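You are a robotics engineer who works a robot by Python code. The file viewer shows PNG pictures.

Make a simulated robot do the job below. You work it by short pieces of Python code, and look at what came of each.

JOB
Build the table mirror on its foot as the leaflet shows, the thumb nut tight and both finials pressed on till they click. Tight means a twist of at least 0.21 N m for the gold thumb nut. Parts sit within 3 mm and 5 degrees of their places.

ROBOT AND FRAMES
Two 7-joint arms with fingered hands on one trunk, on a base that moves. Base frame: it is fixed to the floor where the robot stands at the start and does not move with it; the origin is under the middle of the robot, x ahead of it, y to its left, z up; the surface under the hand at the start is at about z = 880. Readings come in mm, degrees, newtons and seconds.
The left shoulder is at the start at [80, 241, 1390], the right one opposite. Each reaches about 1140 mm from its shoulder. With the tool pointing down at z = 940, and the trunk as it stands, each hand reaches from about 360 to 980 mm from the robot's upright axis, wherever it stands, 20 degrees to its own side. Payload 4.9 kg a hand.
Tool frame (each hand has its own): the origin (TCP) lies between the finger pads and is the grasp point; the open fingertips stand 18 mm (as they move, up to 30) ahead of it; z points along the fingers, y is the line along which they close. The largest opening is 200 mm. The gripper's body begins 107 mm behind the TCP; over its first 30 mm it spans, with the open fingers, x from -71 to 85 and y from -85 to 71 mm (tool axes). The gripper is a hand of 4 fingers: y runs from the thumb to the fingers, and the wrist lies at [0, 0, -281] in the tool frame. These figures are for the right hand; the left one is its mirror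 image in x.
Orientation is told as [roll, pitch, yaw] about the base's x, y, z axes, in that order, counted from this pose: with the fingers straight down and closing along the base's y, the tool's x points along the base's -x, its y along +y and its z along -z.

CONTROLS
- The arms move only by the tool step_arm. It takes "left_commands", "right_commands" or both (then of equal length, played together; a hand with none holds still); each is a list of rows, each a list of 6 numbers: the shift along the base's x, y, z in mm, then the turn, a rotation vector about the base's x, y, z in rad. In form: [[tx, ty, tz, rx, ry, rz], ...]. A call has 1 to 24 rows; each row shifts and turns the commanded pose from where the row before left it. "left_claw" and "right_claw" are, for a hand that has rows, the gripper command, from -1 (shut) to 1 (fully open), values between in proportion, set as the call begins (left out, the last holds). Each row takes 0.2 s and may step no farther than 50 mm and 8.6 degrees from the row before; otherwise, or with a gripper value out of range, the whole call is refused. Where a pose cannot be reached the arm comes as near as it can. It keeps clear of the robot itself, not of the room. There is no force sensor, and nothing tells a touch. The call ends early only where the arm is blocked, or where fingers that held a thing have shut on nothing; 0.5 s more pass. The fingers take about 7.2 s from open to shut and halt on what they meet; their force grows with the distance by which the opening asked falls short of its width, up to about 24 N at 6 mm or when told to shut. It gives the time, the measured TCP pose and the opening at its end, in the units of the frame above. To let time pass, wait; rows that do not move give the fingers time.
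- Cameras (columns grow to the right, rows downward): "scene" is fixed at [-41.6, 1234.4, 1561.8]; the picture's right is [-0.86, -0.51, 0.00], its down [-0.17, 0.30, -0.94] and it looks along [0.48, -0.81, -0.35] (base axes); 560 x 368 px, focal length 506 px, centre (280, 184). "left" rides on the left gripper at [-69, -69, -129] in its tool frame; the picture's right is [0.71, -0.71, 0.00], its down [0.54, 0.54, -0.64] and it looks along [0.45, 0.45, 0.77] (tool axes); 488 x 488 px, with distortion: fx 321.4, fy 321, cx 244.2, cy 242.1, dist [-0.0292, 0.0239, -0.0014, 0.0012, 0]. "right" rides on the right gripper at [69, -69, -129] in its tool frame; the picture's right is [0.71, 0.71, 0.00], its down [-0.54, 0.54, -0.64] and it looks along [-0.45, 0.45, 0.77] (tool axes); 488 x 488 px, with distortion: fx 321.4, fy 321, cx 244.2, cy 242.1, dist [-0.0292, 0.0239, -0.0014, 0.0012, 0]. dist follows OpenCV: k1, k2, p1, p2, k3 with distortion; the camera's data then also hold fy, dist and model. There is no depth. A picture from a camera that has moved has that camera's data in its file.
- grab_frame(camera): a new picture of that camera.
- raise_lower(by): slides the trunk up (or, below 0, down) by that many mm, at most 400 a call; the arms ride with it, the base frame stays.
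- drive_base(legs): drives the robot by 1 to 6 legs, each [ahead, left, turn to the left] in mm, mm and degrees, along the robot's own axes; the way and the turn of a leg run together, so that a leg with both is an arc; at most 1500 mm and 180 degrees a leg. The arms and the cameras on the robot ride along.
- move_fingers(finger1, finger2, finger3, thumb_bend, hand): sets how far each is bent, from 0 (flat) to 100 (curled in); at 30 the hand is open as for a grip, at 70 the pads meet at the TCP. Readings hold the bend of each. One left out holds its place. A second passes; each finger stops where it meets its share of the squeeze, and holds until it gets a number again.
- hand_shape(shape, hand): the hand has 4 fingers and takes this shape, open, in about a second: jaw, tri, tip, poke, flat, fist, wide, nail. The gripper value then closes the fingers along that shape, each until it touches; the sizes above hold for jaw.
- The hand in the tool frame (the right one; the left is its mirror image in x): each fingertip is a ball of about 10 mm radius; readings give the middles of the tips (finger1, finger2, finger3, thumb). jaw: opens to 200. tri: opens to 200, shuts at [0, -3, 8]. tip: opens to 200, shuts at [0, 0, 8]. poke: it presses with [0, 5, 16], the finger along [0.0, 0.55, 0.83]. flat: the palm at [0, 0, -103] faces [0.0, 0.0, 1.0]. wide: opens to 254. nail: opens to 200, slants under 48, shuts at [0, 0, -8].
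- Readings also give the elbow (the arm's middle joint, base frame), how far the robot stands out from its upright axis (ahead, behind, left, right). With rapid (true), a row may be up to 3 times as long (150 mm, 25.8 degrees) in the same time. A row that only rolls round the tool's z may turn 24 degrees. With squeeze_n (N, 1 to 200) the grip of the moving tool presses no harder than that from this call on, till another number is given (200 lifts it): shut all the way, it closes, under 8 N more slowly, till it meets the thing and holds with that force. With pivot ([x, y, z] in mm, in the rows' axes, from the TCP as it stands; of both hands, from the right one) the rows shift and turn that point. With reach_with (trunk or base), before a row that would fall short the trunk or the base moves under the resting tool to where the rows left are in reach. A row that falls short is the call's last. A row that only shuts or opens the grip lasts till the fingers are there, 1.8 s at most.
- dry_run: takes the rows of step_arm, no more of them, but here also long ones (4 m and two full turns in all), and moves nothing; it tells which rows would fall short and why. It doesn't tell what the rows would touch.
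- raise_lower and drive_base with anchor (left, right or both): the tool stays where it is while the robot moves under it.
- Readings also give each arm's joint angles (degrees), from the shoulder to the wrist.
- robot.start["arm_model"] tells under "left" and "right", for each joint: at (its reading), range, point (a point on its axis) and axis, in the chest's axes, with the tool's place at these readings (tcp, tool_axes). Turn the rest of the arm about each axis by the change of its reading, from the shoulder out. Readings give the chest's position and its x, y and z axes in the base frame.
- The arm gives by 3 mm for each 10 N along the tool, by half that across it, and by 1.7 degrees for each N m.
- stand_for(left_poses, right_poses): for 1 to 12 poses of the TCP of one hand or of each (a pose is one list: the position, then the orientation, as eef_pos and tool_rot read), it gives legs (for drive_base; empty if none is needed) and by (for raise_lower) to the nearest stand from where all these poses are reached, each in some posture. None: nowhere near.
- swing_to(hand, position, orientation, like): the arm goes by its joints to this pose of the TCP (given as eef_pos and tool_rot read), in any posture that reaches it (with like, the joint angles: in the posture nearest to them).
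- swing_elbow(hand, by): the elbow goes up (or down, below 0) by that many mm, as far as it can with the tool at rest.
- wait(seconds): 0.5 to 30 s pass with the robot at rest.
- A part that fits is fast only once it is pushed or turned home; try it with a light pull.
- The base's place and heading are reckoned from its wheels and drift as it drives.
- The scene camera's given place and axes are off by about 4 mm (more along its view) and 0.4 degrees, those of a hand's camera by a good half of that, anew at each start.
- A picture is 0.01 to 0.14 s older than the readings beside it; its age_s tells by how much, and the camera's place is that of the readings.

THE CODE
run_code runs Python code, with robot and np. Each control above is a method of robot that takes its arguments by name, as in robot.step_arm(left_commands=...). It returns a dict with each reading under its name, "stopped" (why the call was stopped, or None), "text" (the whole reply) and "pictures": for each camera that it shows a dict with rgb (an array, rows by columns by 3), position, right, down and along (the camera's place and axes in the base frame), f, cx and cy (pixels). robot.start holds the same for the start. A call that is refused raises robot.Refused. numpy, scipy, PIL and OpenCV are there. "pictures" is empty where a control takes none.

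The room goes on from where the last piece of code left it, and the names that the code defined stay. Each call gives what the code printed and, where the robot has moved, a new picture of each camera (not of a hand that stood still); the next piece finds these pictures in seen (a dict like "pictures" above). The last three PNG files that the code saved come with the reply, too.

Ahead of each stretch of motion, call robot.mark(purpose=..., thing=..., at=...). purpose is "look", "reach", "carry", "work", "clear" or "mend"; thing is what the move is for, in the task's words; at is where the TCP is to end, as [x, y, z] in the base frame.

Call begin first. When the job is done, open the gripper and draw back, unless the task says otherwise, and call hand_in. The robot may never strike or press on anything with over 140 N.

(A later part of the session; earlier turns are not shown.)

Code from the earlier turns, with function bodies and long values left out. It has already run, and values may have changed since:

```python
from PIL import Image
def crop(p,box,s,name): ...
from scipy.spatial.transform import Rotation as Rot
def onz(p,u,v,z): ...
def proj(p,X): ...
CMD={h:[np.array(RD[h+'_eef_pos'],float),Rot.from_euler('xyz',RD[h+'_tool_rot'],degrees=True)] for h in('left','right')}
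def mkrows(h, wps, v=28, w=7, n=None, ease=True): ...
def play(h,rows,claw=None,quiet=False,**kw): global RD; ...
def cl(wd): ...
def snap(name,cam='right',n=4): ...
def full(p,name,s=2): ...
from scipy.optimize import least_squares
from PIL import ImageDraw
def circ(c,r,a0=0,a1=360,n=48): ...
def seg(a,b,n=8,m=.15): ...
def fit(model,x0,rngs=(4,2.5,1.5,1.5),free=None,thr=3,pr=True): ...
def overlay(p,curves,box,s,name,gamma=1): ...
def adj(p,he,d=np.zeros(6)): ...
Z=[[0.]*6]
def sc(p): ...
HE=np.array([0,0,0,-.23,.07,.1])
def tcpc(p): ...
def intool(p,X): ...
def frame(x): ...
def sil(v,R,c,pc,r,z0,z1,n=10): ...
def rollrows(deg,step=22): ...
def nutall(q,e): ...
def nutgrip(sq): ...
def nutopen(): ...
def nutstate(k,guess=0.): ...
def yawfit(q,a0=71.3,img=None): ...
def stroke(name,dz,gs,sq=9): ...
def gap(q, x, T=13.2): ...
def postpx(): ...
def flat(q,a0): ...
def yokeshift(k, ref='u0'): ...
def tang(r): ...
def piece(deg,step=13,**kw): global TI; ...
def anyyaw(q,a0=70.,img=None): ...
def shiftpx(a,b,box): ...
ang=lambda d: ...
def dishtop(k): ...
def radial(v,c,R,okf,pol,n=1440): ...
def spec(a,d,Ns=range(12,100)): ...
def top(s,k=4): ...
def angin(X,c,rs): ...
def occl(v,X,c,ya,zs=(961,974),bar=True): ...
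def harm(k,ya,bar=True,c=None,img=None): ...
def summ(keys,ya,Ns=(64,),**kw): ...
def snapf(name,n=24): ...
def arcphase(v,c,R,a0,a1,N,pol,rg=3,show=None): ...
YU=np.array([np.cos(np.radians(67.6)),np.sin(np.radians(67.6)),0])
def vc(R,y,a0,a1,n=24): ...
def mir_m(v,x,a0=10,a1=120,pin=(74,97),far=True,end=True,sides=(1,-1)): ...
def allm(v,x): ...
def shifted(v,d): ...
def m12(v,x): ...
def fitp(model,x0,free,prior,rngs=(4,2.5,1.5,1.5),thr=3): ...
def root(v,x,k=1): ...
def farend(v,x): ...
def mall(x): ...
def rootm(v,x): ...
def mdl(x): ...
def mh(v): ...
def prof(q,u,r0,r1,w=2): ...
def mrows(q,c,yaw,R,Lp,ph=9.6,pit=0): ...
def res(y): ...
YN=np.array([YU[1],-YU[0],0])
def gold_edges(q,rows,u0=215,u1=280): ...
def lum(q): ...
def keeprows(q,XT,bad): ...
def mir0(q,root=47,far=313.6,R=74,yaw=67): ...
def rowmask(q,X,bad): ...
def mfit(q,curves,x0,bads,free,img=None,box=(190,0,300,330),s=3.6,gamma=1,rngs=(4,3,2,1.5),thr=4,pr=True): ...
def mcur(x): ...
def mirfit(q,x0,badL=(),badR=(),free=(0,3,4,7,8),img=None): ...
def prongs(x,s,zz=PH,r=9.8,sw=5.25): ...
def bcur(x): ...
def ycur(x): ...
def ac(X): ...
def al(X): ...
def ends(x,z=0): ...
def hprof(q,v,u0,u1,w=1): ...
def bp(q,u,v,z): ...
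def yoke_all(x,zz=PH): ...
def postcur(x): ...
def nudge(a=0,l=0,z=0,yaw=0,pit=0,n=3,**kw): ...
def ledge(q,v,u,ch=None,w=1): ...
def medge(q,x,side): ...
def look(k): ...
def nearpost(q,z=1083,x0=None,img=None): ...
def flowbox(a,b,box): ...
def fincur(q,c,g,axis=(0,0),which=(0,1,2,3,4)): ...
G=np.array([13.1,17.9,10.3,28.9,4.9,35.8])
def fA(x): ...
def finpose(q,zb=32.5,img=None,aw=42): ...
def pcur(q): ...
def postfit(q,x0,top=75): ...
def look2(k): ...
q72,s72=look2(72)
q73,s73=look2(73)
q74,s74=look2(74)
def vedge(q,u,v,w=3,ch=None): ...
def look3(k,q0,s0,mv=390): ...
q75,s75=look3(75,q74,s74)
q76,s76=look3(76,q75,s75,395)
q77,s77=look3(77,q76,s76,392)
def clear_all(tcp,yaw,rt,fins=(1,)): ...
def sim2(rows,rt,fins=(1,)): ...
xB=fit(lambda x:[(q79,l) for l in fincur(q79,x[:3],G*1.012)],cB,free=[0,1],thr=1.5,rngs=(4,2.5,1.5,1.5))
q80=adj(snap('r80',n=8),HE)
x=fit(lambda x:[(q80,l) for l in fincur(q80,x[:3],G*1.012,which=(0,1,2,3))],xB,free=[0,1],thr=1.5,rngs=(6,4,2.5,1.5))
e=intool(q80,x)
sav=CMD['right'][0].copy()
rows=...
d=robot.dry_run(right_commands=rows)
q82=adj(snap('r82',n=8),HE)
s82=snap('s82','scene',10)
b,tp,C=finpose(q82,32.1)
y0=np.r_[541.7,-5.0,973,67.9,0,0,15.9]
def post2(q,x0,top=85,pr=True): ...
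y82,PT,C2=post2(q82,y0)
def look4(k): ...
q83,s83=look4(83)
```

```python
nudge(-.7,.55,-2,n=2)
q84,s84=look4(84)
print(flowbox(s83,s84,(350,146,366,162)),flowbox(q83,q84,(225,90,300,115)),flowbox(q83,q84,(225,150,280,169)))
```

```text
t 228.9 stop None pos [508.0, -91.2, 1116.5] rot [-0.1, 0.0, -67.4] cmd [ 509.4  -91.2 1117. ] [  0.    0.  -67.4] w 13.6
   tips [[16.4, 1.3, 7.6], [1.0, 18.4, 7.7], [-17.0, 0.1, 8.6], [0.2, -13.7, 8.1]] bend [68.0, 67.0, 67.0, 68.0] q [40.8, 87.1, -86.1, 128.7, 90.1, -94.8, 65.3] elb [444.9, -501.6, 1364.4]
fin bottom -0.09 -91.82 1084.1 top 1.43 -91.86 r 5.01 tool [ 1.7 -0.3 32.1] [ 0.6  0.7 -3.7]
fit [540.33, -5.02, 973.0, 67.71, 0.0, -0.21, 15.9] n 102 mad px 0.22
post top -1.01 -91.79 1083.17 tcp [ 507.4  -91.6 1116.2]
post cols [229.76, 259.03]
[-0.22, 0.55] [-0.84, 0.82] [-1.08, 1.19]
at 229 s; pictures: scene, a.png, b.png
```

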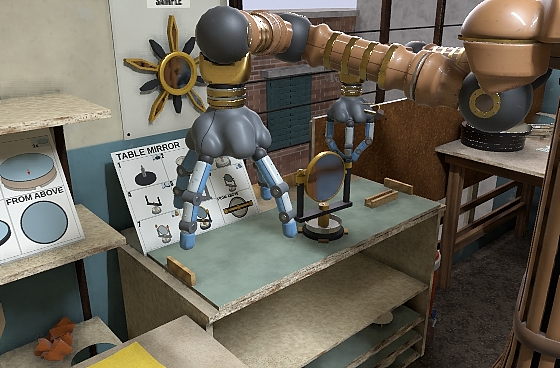

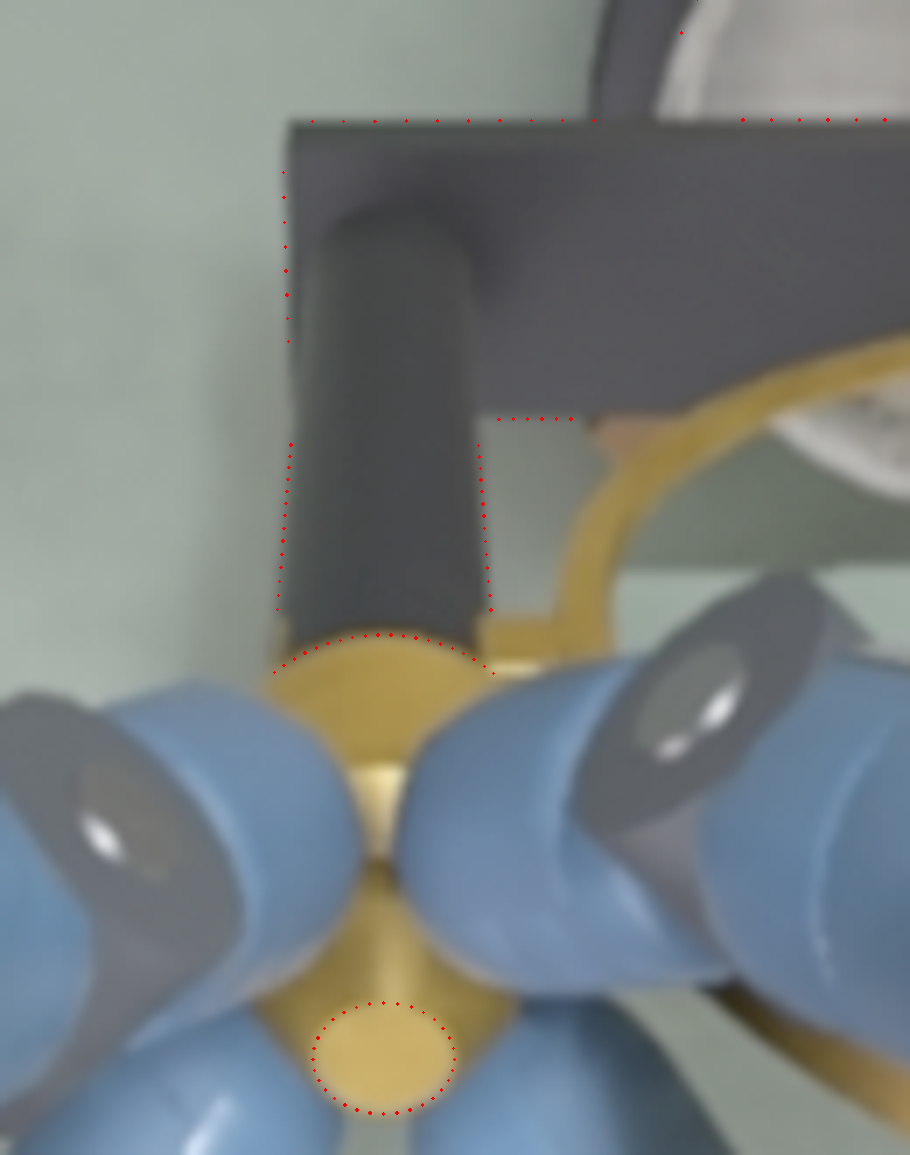

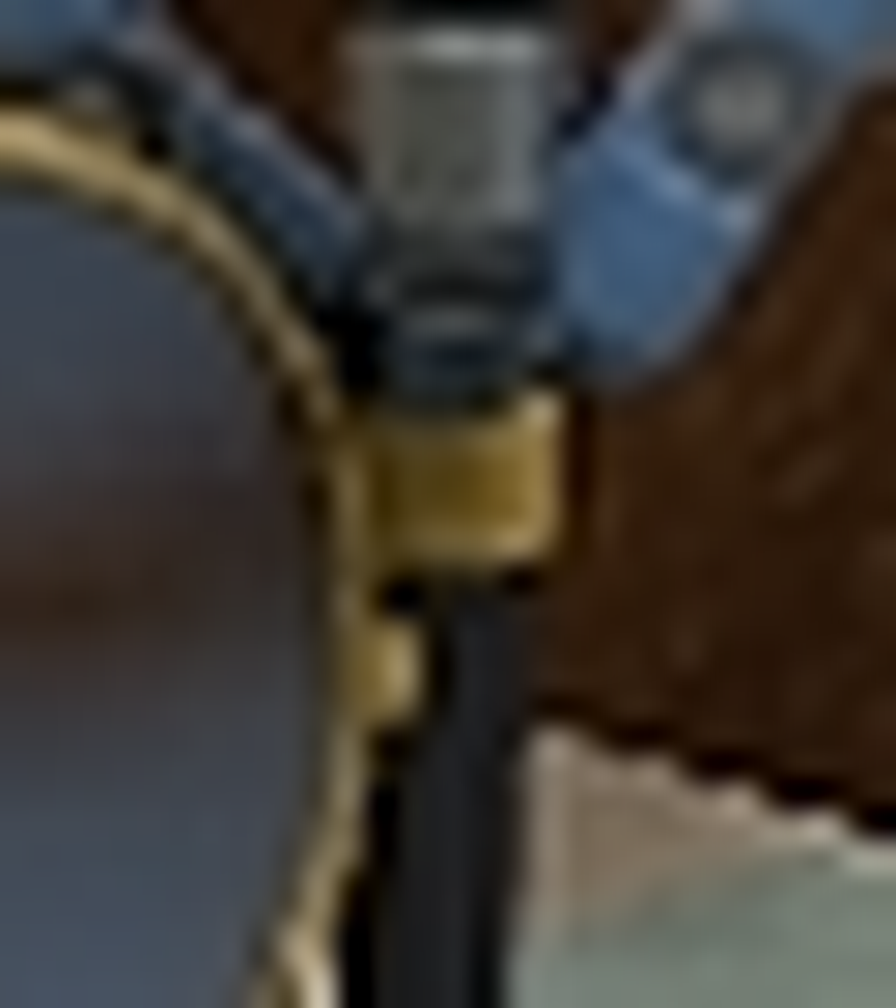

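```python
def look5(k,q0,s0):
    q=adj(snap('r%d'%k,n=8),HE);s=snap('s%d'%k,'scene',10)
    overlay(q,[],(190,80,320,245),7,'a.png',.65);crop(s,(332,148,364,184),28,'b.png')
    print('cmd dz',round(CMD['right'][0][2]-q0['cmd'][0][2],2),'z err',round((q['tcp'][2]+tcpc(q)[2])/2-CMD['right'][0][2],1),'bar',flowbox(q0,q,(225,90,300,115)),'mirror rim',flowbox(q0,q,(266,130,310,160)),'fintop',flowbox(q0,q,(234,220,256,240)),'finbot',vedge(q0,245,170),vedge(q,245,170),'post cols',[round(float(ledge(q,160,u,w=2)[0]),2) for u in(229.5,259)])
    print('scene: fingers',flowbox(s0,s,(350,140,376,162)),'palm',flowbox(s0,s,(334,96,372,122)),'other finial',flowbox(s0,s,(294,168,312,206)),'bar',flowbox(s0,s,(335,190,356,210)))
    return q,s
play('right',[[*(-.5*YN[:2]),-.5,0,0,0],[*(-.2*YN[:2]),-1,0,0,0],[0,0,-1.6,0,0,0],[0,0,-1.2,0,0,0]])
q85,s85=look5(85,q84,s84);b,tp,C=finpose(q85,32.1);post2(q85,y82);
```

```text
t 229.9 stop None pos [505.4, -92.7, 1112.1] rot [-0.1, 0.0, -67.4] cmd [ 508.8  -90.9 1112.7] [  0.    0.  -67.4] w 13.6
   tips [[16.4, 1.3, 7.6], [1.0, 18.4, 7.7], [-17.0, 0.1, 8.6], [0.2, -13.7, 8.1]] bend [68.0, 67.0, 67.0, 68.0] q [40.9, 86.8, -86.6, 129.0, 89.5, -94.6, 65.5] elb [444.1, -500.6, 1363.3]
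cmd dz -4.3 z err -0.9 bar [0.53, 3.65] mirror rim [2.21, 4.04] fintop [0.01, -0.02] finbot 170.24 170.15 post cols [230.79, 259.44]
scene: fingers [0.56, 1.52] palm [0.46, 1.65] other finial [0.04, 0.03] bar [-0.03, -0.04]
fin bottom -1.7 -92.84 1079.3 top -0.08 -93.07 r 5.01 tool [ 1.7 -0.2 32.1] [ 0.3  0.7 -3.7]
fit [540.26, -5.83, 973.0, 67.64, 0.0, -0.18, 15.9] n 102 mad px 0.26
post top -0.88 -92.5 1083.22 tcp [ 505.4  -91.9 1111.4]
at 230 s; pictures: scene, right, a.png, b.png
```

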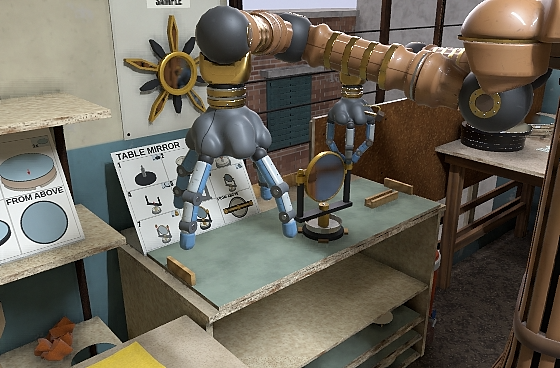

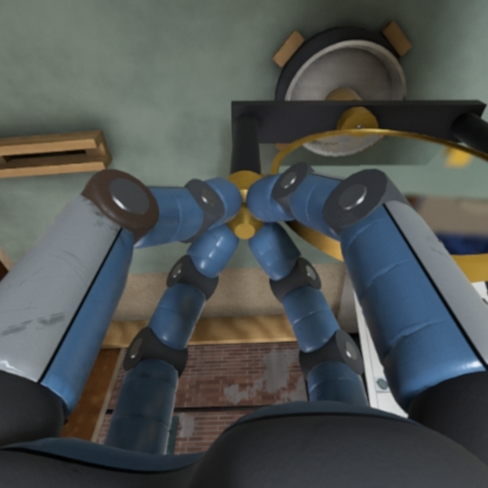

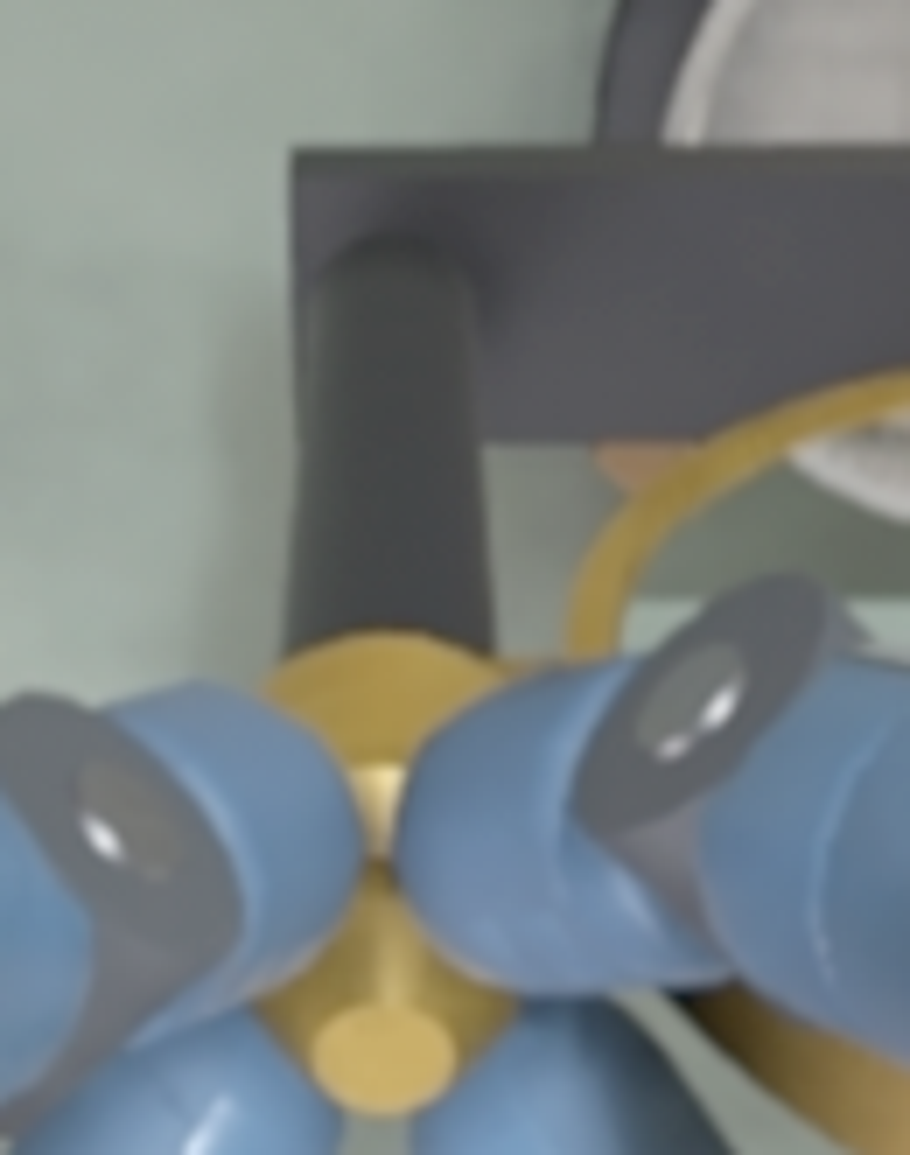

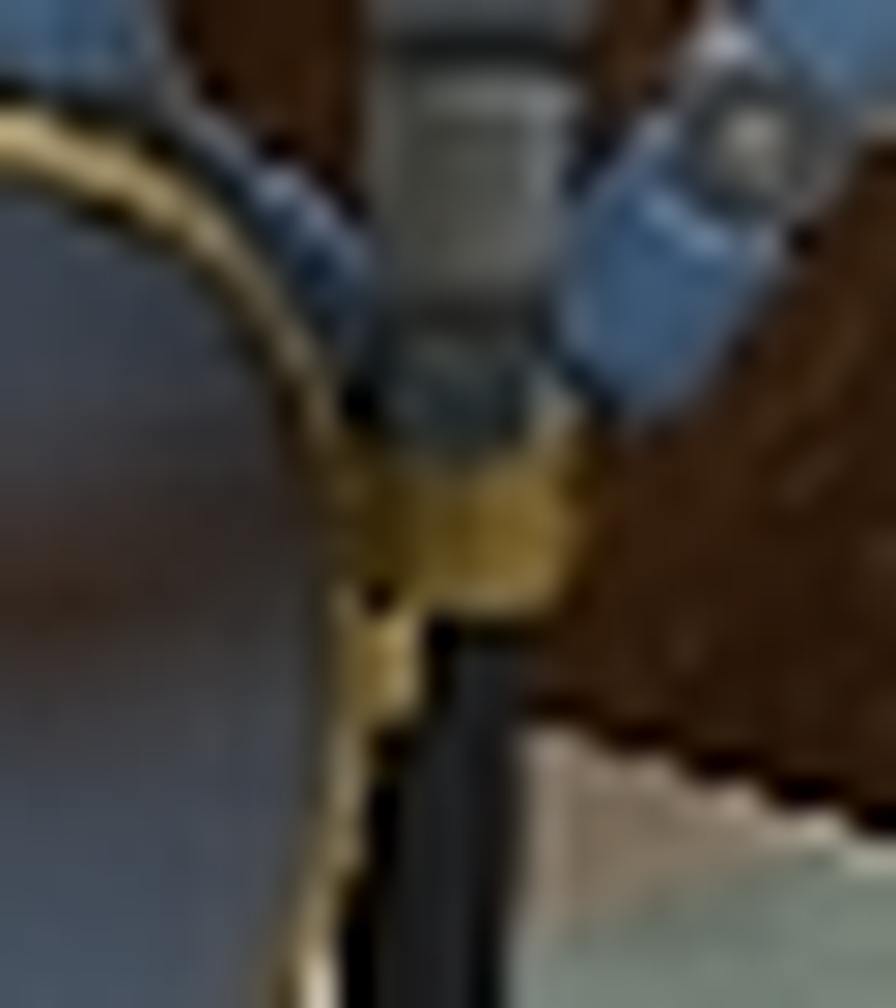

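```python
robot.mark(purpose="work",thing="second finial",at=[506,-91,1108])
nudge(.3,.2,-9.7,n=7)
q86,s86=look5(86,q85,s85)
```

```text
t 231.4 stop None pos [504.9, -90.5, 1110.0] rot [0.1, 0.0, -67.6] cmd [ 509.1  -90.9 1103. ] [  0.    0.  -67.4] w 14.0
   tips [[16.4, -0.5, 7.1], [0.4, 18.2, 7.1], [-17.0, 0.1, 8.6], [0.2, -13.7, 8.1]] bend [68.0, 67.0, 68.0, 68.0] q [40.8, 86.5, -86.9, 129.0, 89.0, -94.5, 65.5] elb [444.8, -500.7, 1360.7]
cmd dz -9.7 z err 7.0 bar [-0.64, 1.82] mirror rim [0.54, 1.86] fintop [-0.29, 0.96] finbot 170.15 172.1 post cols [230.23, 258.73]
scene: fingers [0.19, 0.99] palm [0.01, 0.88] other finial [0.04, -0.03] bar [-0.03, -0.02]
at 231 s; pictures: scene, a.png, b.png
```

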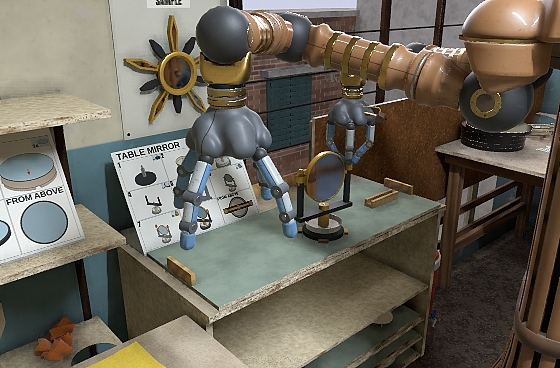

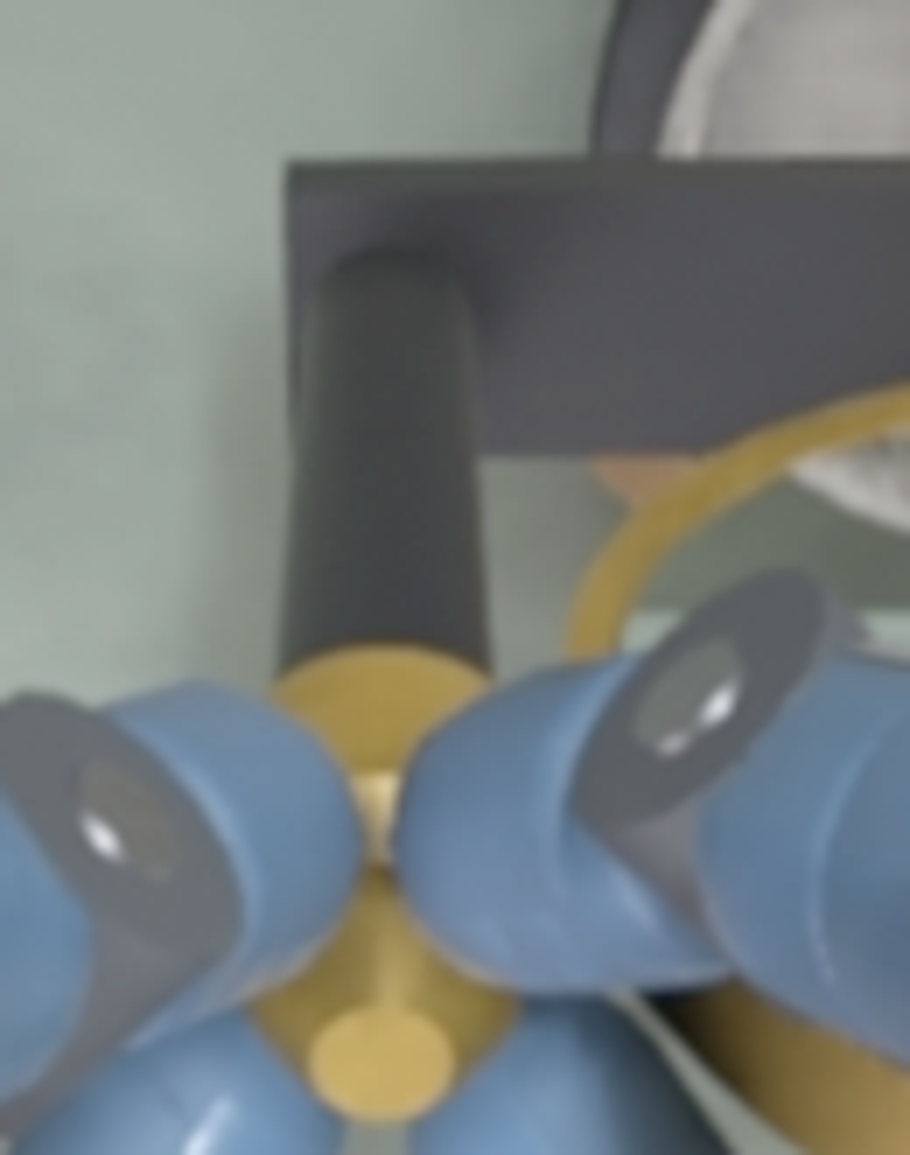

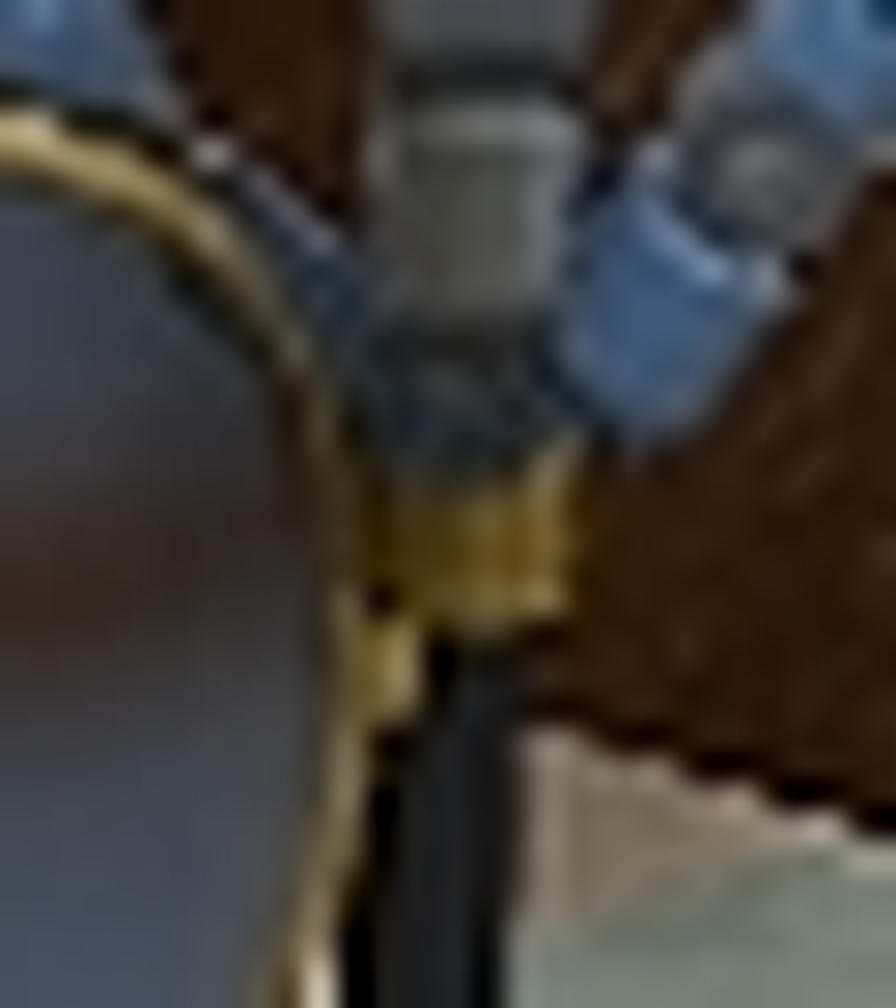

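```python
nudge(0,0,10.2,n=6)
q87,s87=look5(87,q86,s86)
print('vs before press: bar',flowbox(q85,q87,(225,90,300,115)),'fintop',flowbox(q85,q87,(234,220,256,240)),'palm',flowbox(s85,s87,(334,96,372,122)),flowbox(s85,s87,(350,140,376,162)))
```

```text
t 232.8 stop None pos [506.2, -91.7, 1112.4] rot [-0.3, 0.1, -67.5] cmd [ 509.1  -90.9 1113.2] [  0.    0.  -67.4] w 13.6
   tips [[17.1, -0.9, 7.8], [0.3, 19.0, 7.8], [-16.3, -0.1, 8.0], [-0.8, -14.2, 8.2]] bend [67.0, 67.0, 68.0, 68.0] q [40.9, 86.6, -86.6, 129.0, 89.5, -94.7, 65.4] elb [446.1, -504.3, 1358.9]
cmd dz 10.2 z err -1.6 bar [0.48, -0.17] mirror rim [-0.44, -0.37] fintop [0.25, -2.42] finbot 172.1 170.3 post cols [230.66, 259.1]
scene: fingers [-0.18, -0.46] palm [-0.26, -0.55] other finial [0.0, 0.01] bar [-0.02, -0.02]
vs before press: bar [-0.15, 1.65] fintop [-0.04, -1.41] palm [-0.22, 0.36] [0.07, 0.53]
at 233 s; pictures: scene, a.png, b.png
```

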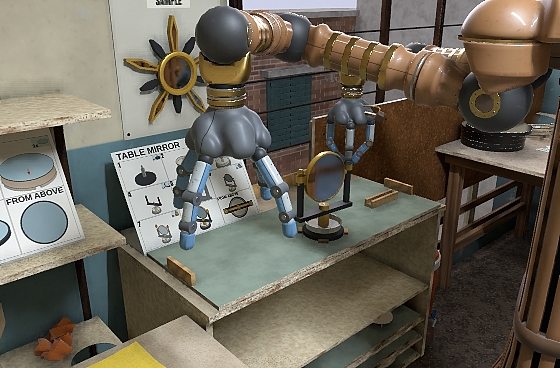

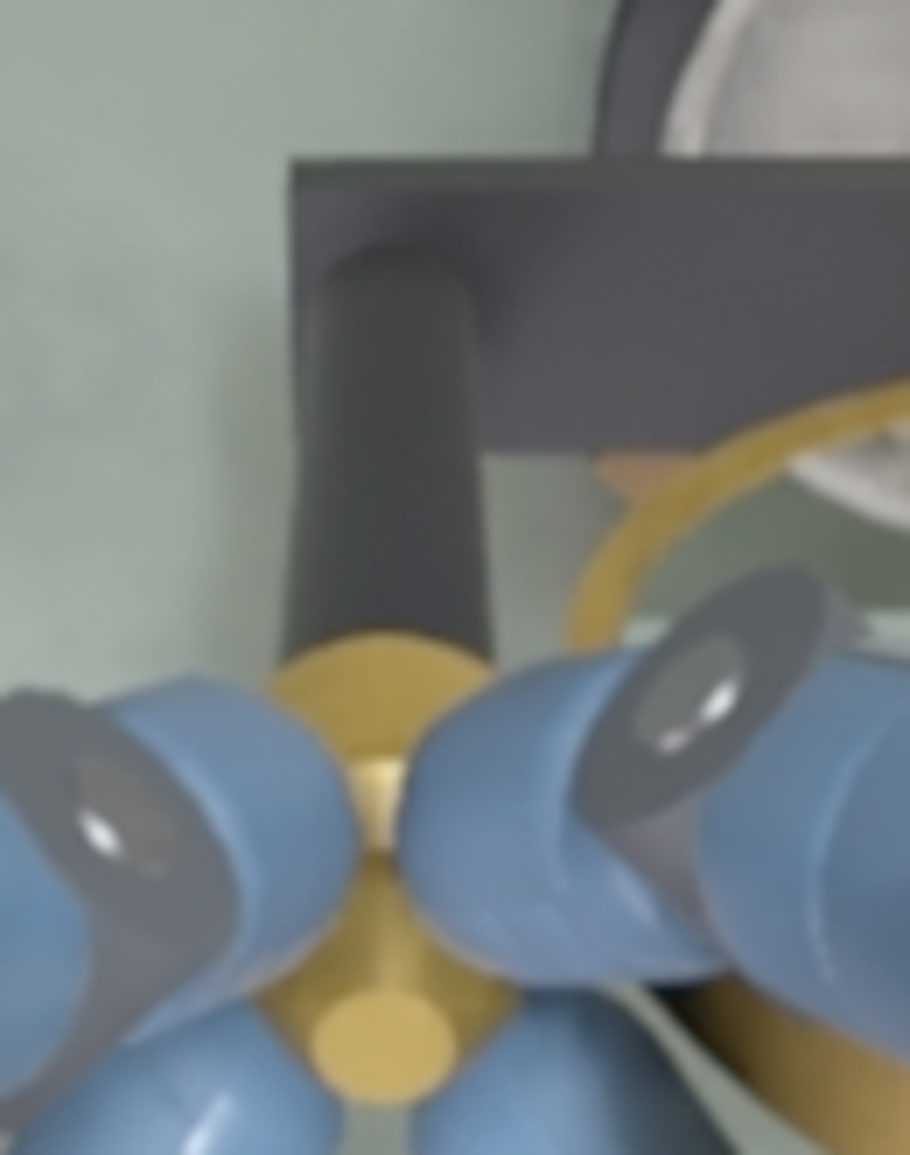

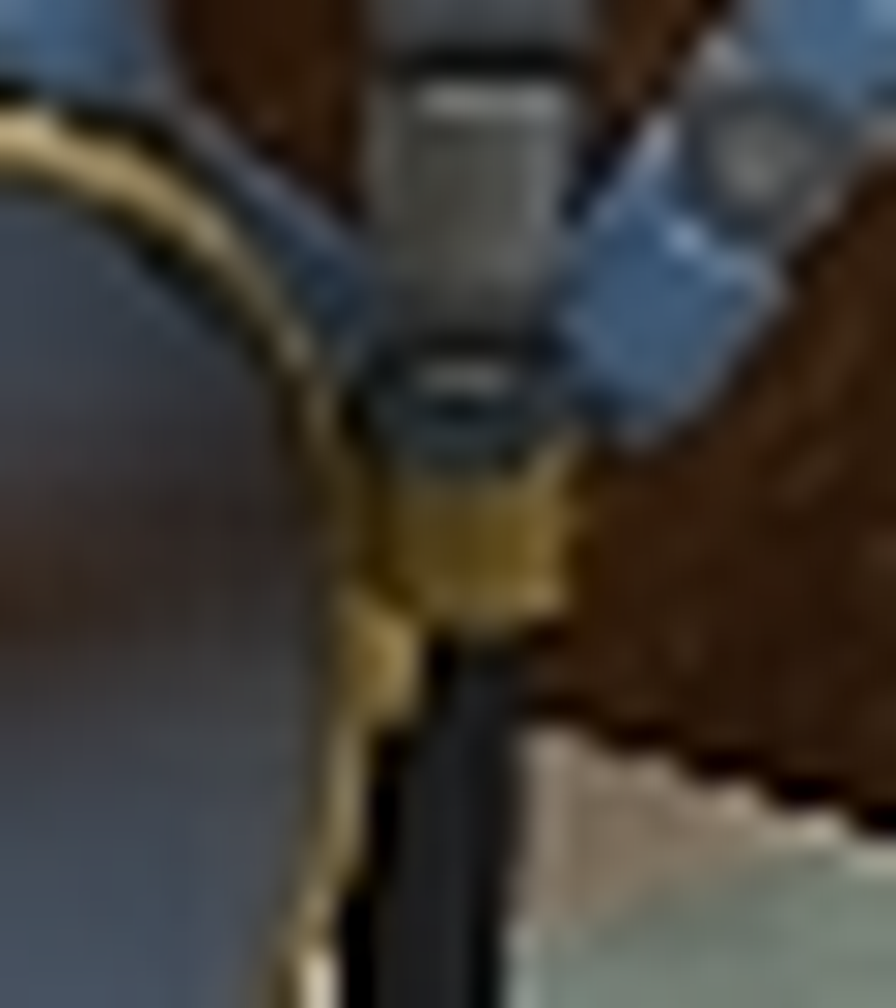

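```python
nudge(0,0,1.6,n=2)
q88,s88=look5(88,q87,s87)
print('vs before press: bar',flowbox(q85,q88,(225,90,300,115)),'fintop',flowbox(q85,q88,(234,220,256,240)),'palm',flowbox(s85,s88,(334,96,372,122)),flowbox(s85,s88,(350,140,376,162)))
for a,b in((q85,q86),(q86,q87),(q87,q88)):
    print('wall',flowbox(a,b,(190,350,320,395)),'woodstand',flowbox(a,b,(60,125,118,168)),'dish',flowbox(a,b,(270,20,415,95)),'barR',flowbox(a,b,(440,92,487,120)),'mirror top',flowbox(a,b,(462,240,487,295)),'mirror side',flowbox(a,b,(300,228,340,262)))
```

```text
t 233.5 stop None pos [504.6, -91.6, 1113.8] rot [-0.2, 0.0, -67.5] cmd [ 509.1  -90.9 1114.8] [  0.    0.  -67.4] w 13.5
   tips [[15.7, -0.2, 7.7], [0.3, 19.0, 7.8], [-16.5, -0.1, 8.0], [-0.8, -14.2, 8.2]] bend [68.0, 67.0, 67.0, 68.0] q [40.9, 86.8, -86.2, 129.0, 89.7, -94.9, 65.5] elb [444.6, -499.5, 1362.5]
cmd dz 1.6 z err -0.5 bar [-0.16, -2.44] mirror rim [-0.59, -2.96] fintop [-0.03, 0.77] finbot 170.3 170.89 post cols [230.74, 259.31]
scene: fingers [-0.14, -1.16] palm [0.12, -1.06] other finial [0.05, 0.07] bar [-0.09, -0.03]
vs before press: bar [-0.27, -0.77] fintop [-0.07, -0.63] palm [-0.11, -0.65] [-0.12, -0.56]
wall [-0.12, -0.59] woodstand [-1.15, 1.51] dish [-0.15, 1.1] barR [1.0, 1.55] mirror top [1.0, 6.0] mirror side [0.11, 1.52]
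wall [0.19, 1.28] woodstand [1.0, -0.39] dish [0.11, 0.37] barR [-0.56, -0.12] mirror top [-1.3, -2.77] mirror side [-0.05, -1.25]
wall [0.1, -0.82] woodstand [0.83, -2.4] dish [-0.64, -2.27] barR [-1.97, -3.23] mirror top [-2.92, -7.35] mirror side [-0.2, -0.6]
at 234 s; pictures: scene, right, a.png, b.png
```

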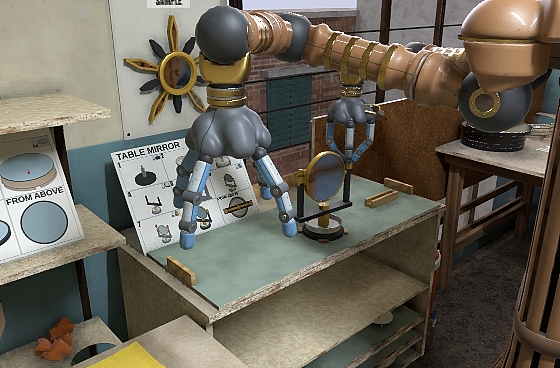

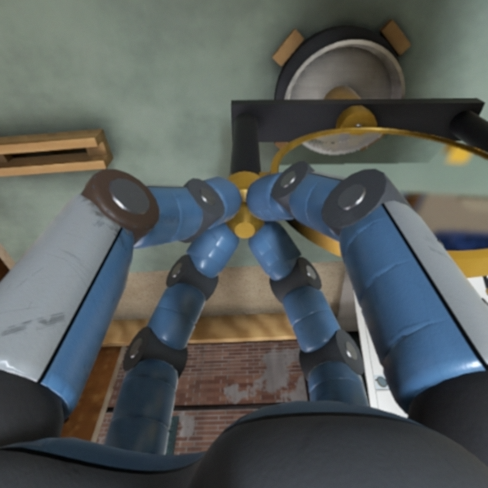

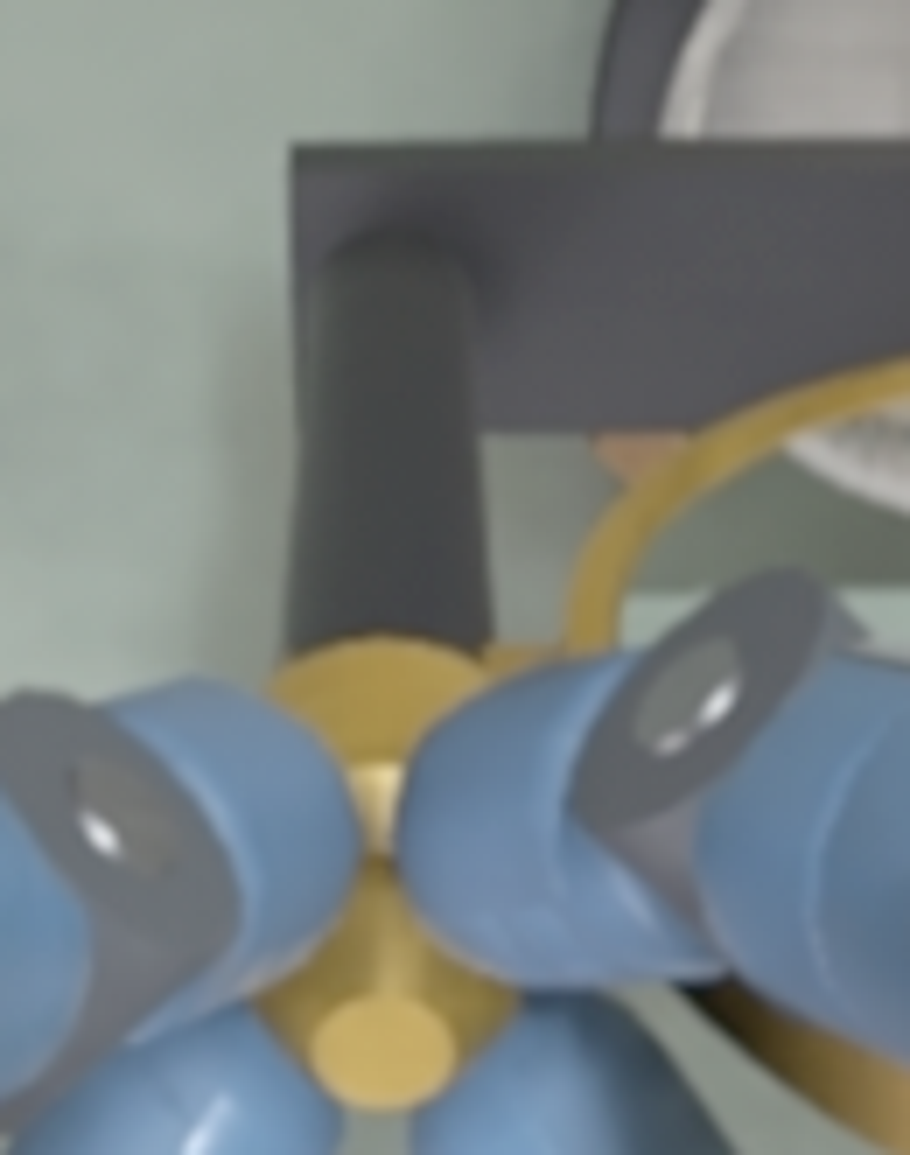

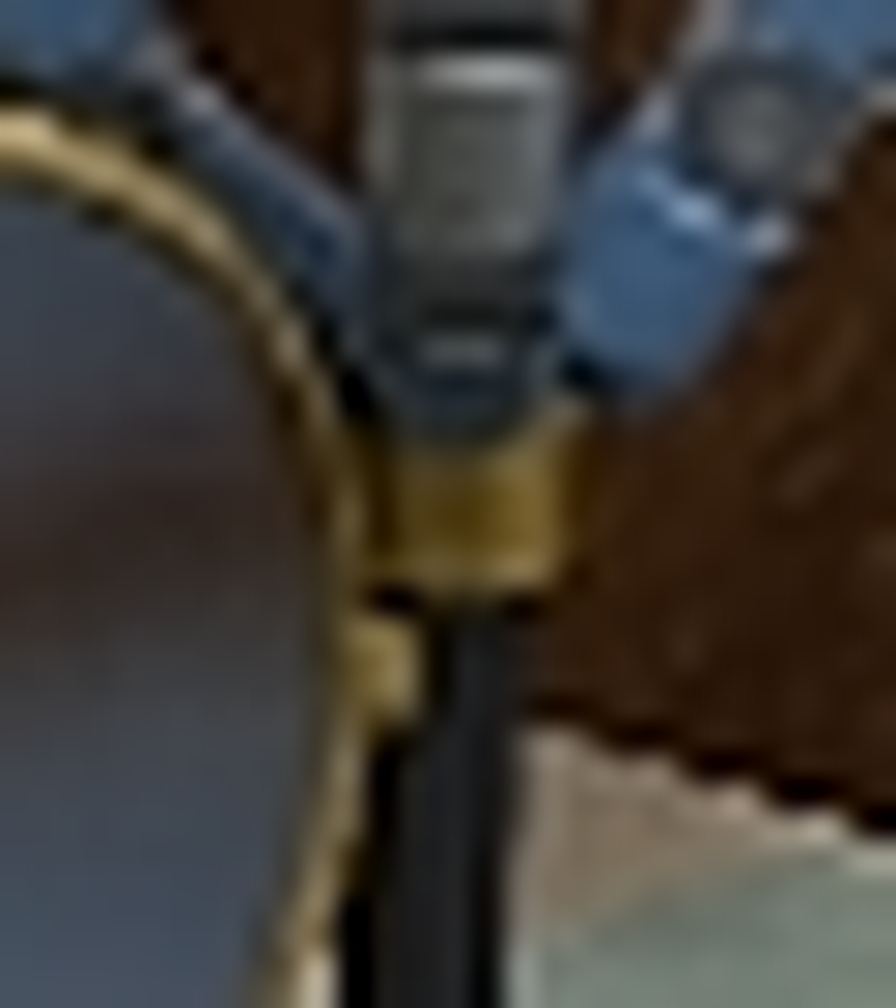

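```python
import cv2
def prep(q):
    a=np.log(lum(q)['rgb'][...,0]+8).astype(np.float32);a=a-cv2.GaussianBlur(a,(0,0),6);return np.clip(128+a*170,0,255).astype(np.uint8)
def handmask(q):
    a=q['rgb'].astype(int);m=np.zeros((488,488),np.uint8)
    cv2.fillPoly(m,[np.array([(0,310),(45,225),(80,160),(140,160),(170,172),(215,160),(275,160),(300,150),(330,165),(390,160),(430,215),(488,320),(488,488),(0,488)])],1)
    cv2.fillPoly(m,[np.array([(222,295),(268,295),(305,350),(315,395),(190,410),(195,350)])],0)
    return m
def relposes(qs,ref,extra=None):
    im=[prep(q) for q in qs];m=1-handmask(qs[ref])
    if extra is not None: cv2.fillPoly(m,[np.array(extra)],0)
    p=cv2.goodFeaturesToTrack(im[ref],160,.02,7,mask=m,blockSize=5);T=[];ok=np.ones(len(p),bool)
    for i in im:
        a,s,_=cv2.calcOpticalFlowPyrLK(im[ref],i,p,None,winSize=(11,11),maxLevel=2);b,s2,_=cv2.calcOpticalFlowPyrLK(i,im[ref],a,None,winSize=(11,11),maxLevel=2)
        ok&=(s[:,0]>0)&(np.linalg.norm(b-p,axis=2)[:,0]<.2);T.append(a[:,0])
    T=np.array(T)[:,ok].astype(float);r=qs[ref];D=np.array([np.array(onz(r,u,v,r['position'][2]-1))-r['position'] for u,v in T[ref]]);n=len(qs);N=len(D)
    def cam(i,y):
        d=y[6*i:6*i+6];R=Rot.from_rotvec(np.radians(d[3:])).as_matrix();t=tcpc(r);w=dict(r);w.update(position=t+R@(r['position']-t)+d[:3],right=R@r['right'],down=R@r['down'],along=R@r['along']);return w
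    pri=np.array([[*((q['tcp']+tcpc(q))/2),*q['rpy']] for q in qs])
    def res(y):
        X=r['position']+D*(340/y[6*n:,None]);P=y[:6*n].reshape(n,6);e=P-pri;e=(e-e.mean(0))/[.8,.8,.8,.08,.08,.08]
        return np.r_[np.concatenate([((proj(cam(i,y),X)-T[i])/.12).ravel() for i in range(n) if i!=ref]),P[ref]*1e3,e.ravel(),(y[6*n:]-.8)/.6]
    y0=np.r_[(pri-pri[ref]).ravel(),np.ones(N)*.8];s=least_squares(res,y0,loss='soft_l1',max_nfev=60)
    P=s.x[:6*n].reshape(n,6);print('n',N,'mad',np.median(abs(s.fun))*.12)
    for q,d in zip(qs,P): dz=q['cmd'][0][2]-r['cmd'][0][2];print('cmd %.1f  z %.2f  err %.2f  across %.2f along %.2f'%(dz,d[2],d[2]-dz,d[:3]@YN,d[:3]@YU),np.round(d[3:],2).tolist())
    return [cam(i,s.x) for i in range(n)],T[ref],r['position'][2]-340/s.x[6*n:]
c1,t1,z1=relposes([q72,q73,q74,q75,q76,q77],2)
c2,t2,z2=relposes([q83,q84,q85,q86,q87,q88],2,extra=[(275,165),(290,135),(360,125),(488,135),(488,290),(400,290)])
for cs,qs in((c1,[q72,q73,q74,q75,q76,q77]),(c2,[q83,q84,q85,q86,q87,q88])):
    print([flowbox(qs[2],q,(234,219,256,239)) for q in qs])
im=Image.fromarray(q85['rgb']).resize((976,976));d=ImageDraw.Draw(im)
for (u,v),z in zip(t2,z2): d.text((2*u,2*v),'%d'%z,fill='red')
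im.save('a.png')
```

```text
n 57 mad 0.09796202717467395
cmd 5.5  z 5.99  err 0.49  across 0.58 along -0.10 [-0.08, 0.03, -0.01]
cmd 4.5  z 5.43  err 0.93  across -0.72 along 0.92 [-0.05, 0.01, -0.05]
cmd 0.0  z -0.00  err -0.00  across 0.00 along 0.00 [0.0, 0.0, -0.0]
cmd -6.0  z -6.36  err -0.36  across 0.54 along -0.26 [0.09, -0.06, -0.0]
cmd -11.0  z -7.13  err 3.87  across 0.58 along -0.12 [0.11, -0.11, -0.02]
cmd -2.0  z -5.76  err -3.76  across 0.53 along -0.30 [0.1, -0.03, -0.02]
n 55 mad 0.06311969045782462
cmd 6.3  z 6.85  err 0.55  across 2.20 along -0.35 [0.05, 0.05, -0.02]
cmd 4.3  z 4.84  err 0.54  across 1.98 along 0.35 [0.05, 0.01, -0.02]
cmd 0.0  z -0.00  err -0.00  across -0.00 along -0.00 [0.0, -0.0, 0.0]
cmd -9.7  z -2.92  err 6.78  across -1.21 along 0.33 [-0.01, -0.19, 0.0]
cmd 0.5  z -1.20  err -1.70  across -0.60 along 0.21 [-0.0, 0.1, 0.04]
cmd 2.1  z 2.75  err 0.65  across 0.37 along 0.09 [0.01, -0.0, -0.02]
[[-0.01, -0.01], [-0.01, 0.0], [0.0, 0.0], [1.01, 0.72], [1.01, 1.7], [0.98, -0.02]]
[[-0.0, 0.08], [-0.01, 0.03], [0.0, 0.0], [-0.29, 0.96], [-0.03, -1.44], [-0.07, -0.63]]
at 234 s; pictures: a.png
```

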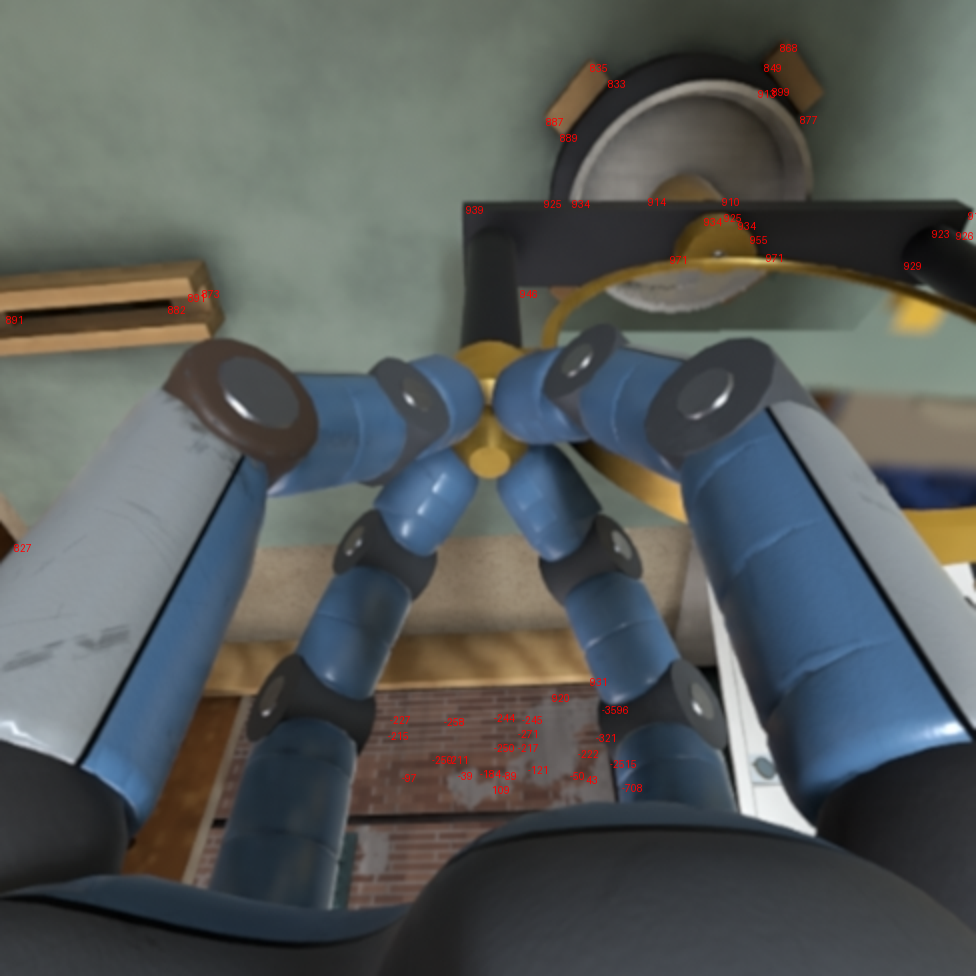

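```python
def onac(q,u,v,a):
    X=np.array(onz(q,u,v,1000.));d=X-q['position'];t=(a-ac(q['position']))/(d@YN);return q['position']+t*d
prof(q82,260,150,168,1);prof(q83,264,162,178,1);prof(q84,263,164,178,1);prof(q88,264,168,176,1);prof(q85,264,170,177,1)
qs2=[q83,q84,q85,q86,q87,q88]
def scaled(c,r,k=.92): w=dict(c);w['position']=r['position']+(c['position']-r['position'])*k;return w
cs=[scaled(c,c2[2]) for c in c2]
a0=-0.88
for nm,c,v in(('pin bottom 83',cs[0],166.0),('pin top 83',cs[0],173.2),('pin bottom 84',cs[1],167.6),('pin top 84',cs[1],174.8),('pin bottom 88',cs[5],171.8)): print(nm,onac(c,264,v,a0-5)[2].round(2))
for q,c in zip(qs2,cs):
    v=vedge(q,245,170);b,tp,_=finpose(q,32.1);uv=proj(q,tp[None,:3])[0]
    print('   finial bottom row',v,'z if centred',onac(c,245,v,a0-13.15)[2].round(2),'top',uv.round(2),onac(c,*uv,a0)[2].round(2))
def onal(q,u,v,a):
    X=np.array(onz(q,u,v,1000.));d=X-q['position'];t=(a-al(q['position']))/(d@YU);return q['position']+t*d
for q,vs,vb in((q75,166.9,169.7),(q76,167.7,170.35),(q77,166.3,169.0)):
    b,tp,_=finpose(q);uv=proj(q,tp[None,:3])[0];l0=al(q['position'])-97.3;zs=onal(q,246,vs,l0+9.8)[2]
    print('first: bottom',(onal(q,246,vb,l0+13.15)[2]-zs).round(2),'top',(onal(q,*uv,l0)[2]-zs).round(2),'slot z',zs.round(1),uv.round(2))
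```

```text
[(150, 90, 96, 88), (151, 91, 97, 89), (152, 93, 97, 88), (153, 97, 98, 84), (154, 104, 97, 73), (155, 111, 95, 58), (156, 116, 93, 46), (157, 119, 94, 39), (158, 120, 94, 37), (159, 122, 97, 37), (160, 152, 128, 65), (161, 182, 158, 94), (162, 149, 124, 62), (163, 123, 96, 38), (164, 124, 96, 40), (165, 123, 94, 40), (166, 121, 93, 39), (167, 120, 93, 40)]
[(162, 95, 102, 94), (163, 97, 104, 95), (164, 101, 105, 94), (165, 106, 104, 85), (166, 110, 98, 66), (167, 114, 93, 48), (168, 117, 92, 38), (169, 118, 92, 35), (170, 118, 92, 35), (171, 118, 92, 34), (172, 127, 101, 43), (173, 141, 117, 61), (174, 127, 105, 57), (175, 97, 81, 46), (176, 83, 74, 56), (177, 74, 75, 73)]
[(164, 103, 111, 101), (165, 104, 111, 101), (166, 107, 110, 96), (167, 112, 106, 83), (168, 116, 100, 63), (169, 118, 95, 46), (170, 121, 95, 39), (171, 122, 95, 37), (172, 120, 94, 36), (173, 120, 95, 35), (174, 147, 124, 64), (175, 177, 158, 103), (176, 137, 124, 84), (177, 91, 87, 70)]
[(168, 96, 103, 94), (169, 96, 103, 93), (170, 98, 102, 90), (171, 102, 99, 80), (172, 105, 92, 62), (173, 107, 88, 51), (174, 106, 88, 54), (175, 93, 83, 63)]
[(170, 99, 106, 97), (171, 101, 107, 97), (172, 103, 107, 94), (173, 104, 101, 83), (174, 101, 91, 66), (175, 95, 83, 59), (176, 87, 80, 65)]
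pin bottom 83 1067.04
pin top 83 1076.26
pin bottom 84 1066.98
pin top 84 1076.06
pin bottom 88 1067.67
fin bottom 0.45 -93.43 1086.2 top 1.98 -93.46 r 5.02 tool [ 1.5 -0.2 32.1] [ 0.4  0.8 -3.7]
   finial bottom row 170.26 z if centred 1088.19 top [244.3 230.9] 1125.03
fin bottom -0.09 -91.82 1084.1 top 1.43 -91.86 r 5.01 tool [ 1.7 -0.3 32.1] [ 0.6  0.7 -3.7]
   finial bottom row 170.24 z if centred 1085.98 top [244.3 230.9] 1122.91
fin bottom -1.7 -92.84 1079.3 top -0.08 -93.07 r 5.01 tool [ 1.7 -0.2 32.1] [ 0.3  0.7 -3.7]
   finial bottom row 170.15 z if centred 1077.95 top [244.3 230.9] 1116.16
fin bottom 0.38 -91.4 1077.9 top 1.29 -91.71 r 5.12 tool [ 1.   0.6 32.1] [ 0.2  1.1 -3.7]
   finial bottom row 172.1 z if centred 1075.69 top [244.  231.6] 1112.71
fin bottom -0.93 -91.27 1078.8 top -0.37 -91.64 r 5.06 tool [ 1.7  0.7 32.1] [ 1.1  0.6 -3.7]
   finial bottom row 170.3 z if centred 1075.84 top [244.3 229.3] 1113.02
fin bottom -1.61 -92.58 1082.6 top -0.94 -92.7 r 5.08 tool [ 1.2  0.6 32.1] [ 0.6  0.9 -3.7]
   finial bottom row 170.89 z if centred 1082.01 top [244.2 230. ] 1118.44
fin bottom -1.37 91.87 1078.5 top -1.59 91.16 r 5.12 tool [ 1.4  0.5 32.5] [ 0.8  0.9 -3.3]
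first: bottom 9.86 top 46.22 slot z 1069.7 [245. 229.]
fin bottom -1.47 91.72 1078.2 top -1.64 90.89 r 5.17 tool [ 1.6  0.7 32.5] [ 0.9  1.2 -3.3]
first: bottom 9.64 top 46.08 slot z 1069.8 [245.1 229.9]
fin bottom -1.5 92.17 1079.3 top -1.72 91.55 r 5.09 tool [ 2.3 -0.  32.5] [ 1.6  0.3 -3.3]
first: bottom 9.79 top 46.4 slot z 1069.3 [244.9 228.2]
at 234 s; pictures: none, as the robot has not moved
```

```python
robot.mark(purpose="work",thing="second finial",at=[506,-91,1108])
nudge(-.3,0,14,n=4,quiet=True)
nudge(-.5,0,-11.3,n=4)
q89,s89=look4(89)
c3,_,_=relposes([q84,q85,q87,q88,q89],1,extra=[(275,165),(290,135),(360,125),(488,135),(488,290),(400,290)])
print(flowbox(q85,q89,(234,219,256,239)),vedge(q89,245,170))
```

```text
t 236.0 stop None pos [506.8, -89.9, 1116.2] rot [-0.2, 0.0, -67.5] cmd [ 508.4  -90.6 1117.5] [  0.    0.  -67.4] w 13.9
   tips [[16.5, 1.0, 7.8], [0.3, 19.0, 7.8], [-16.5, -0.1, 8.0], [-0.4, -14.6, 7.8]] bend [68.0, 67.0, 67.0, 68.0] q [40.6, 86.8, -86.5, 128.8, 89.6, -94.7, 65.6] elb [447.8, -502.6, 1365.9]
fin bottom -0.54 -88.88 1084.9 top 0.4 -88.94 r 5.06 tool [ 1.3  0.7 32.1] [ 0.6  1.2 -3.7]
fit [542.18, -4.04, 973.0, 68.01, 0.0, -0.24, 15.9] n 102 mad px 0.21
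post top 0.8 -90.24 1083.11 tcp [ 507.   -88.7 1117. ]
post cols [228.11, 256.69]
n 55 mad 0.051773117988261674
cmd 4.3  z 5.16  err 0.86  across 1.95 along 0.28 [0.06, -0.04, -0.04]
cmd 0.0  z 0.00  err 0.00  across -0.00 along -0.00 [0.0, -0.0, 0.0]
cmd 0.5  z -1.27  err -1.77  across -0.56 along 0.31 [-0.02, 0.12, 0.05]
cmd 2.1  z 2.93  err 0.83  across 0.31 along 0.11 [-0.0, -0.02, -0.01]
cmd 4.8  z 5.76  err 0.96  across -0.43 along 2.15 [0.02, -0.01, -0.01]
[-0.1, -0.13] 171.18
at 236 s; pictures: scene, a.png, b.png
```

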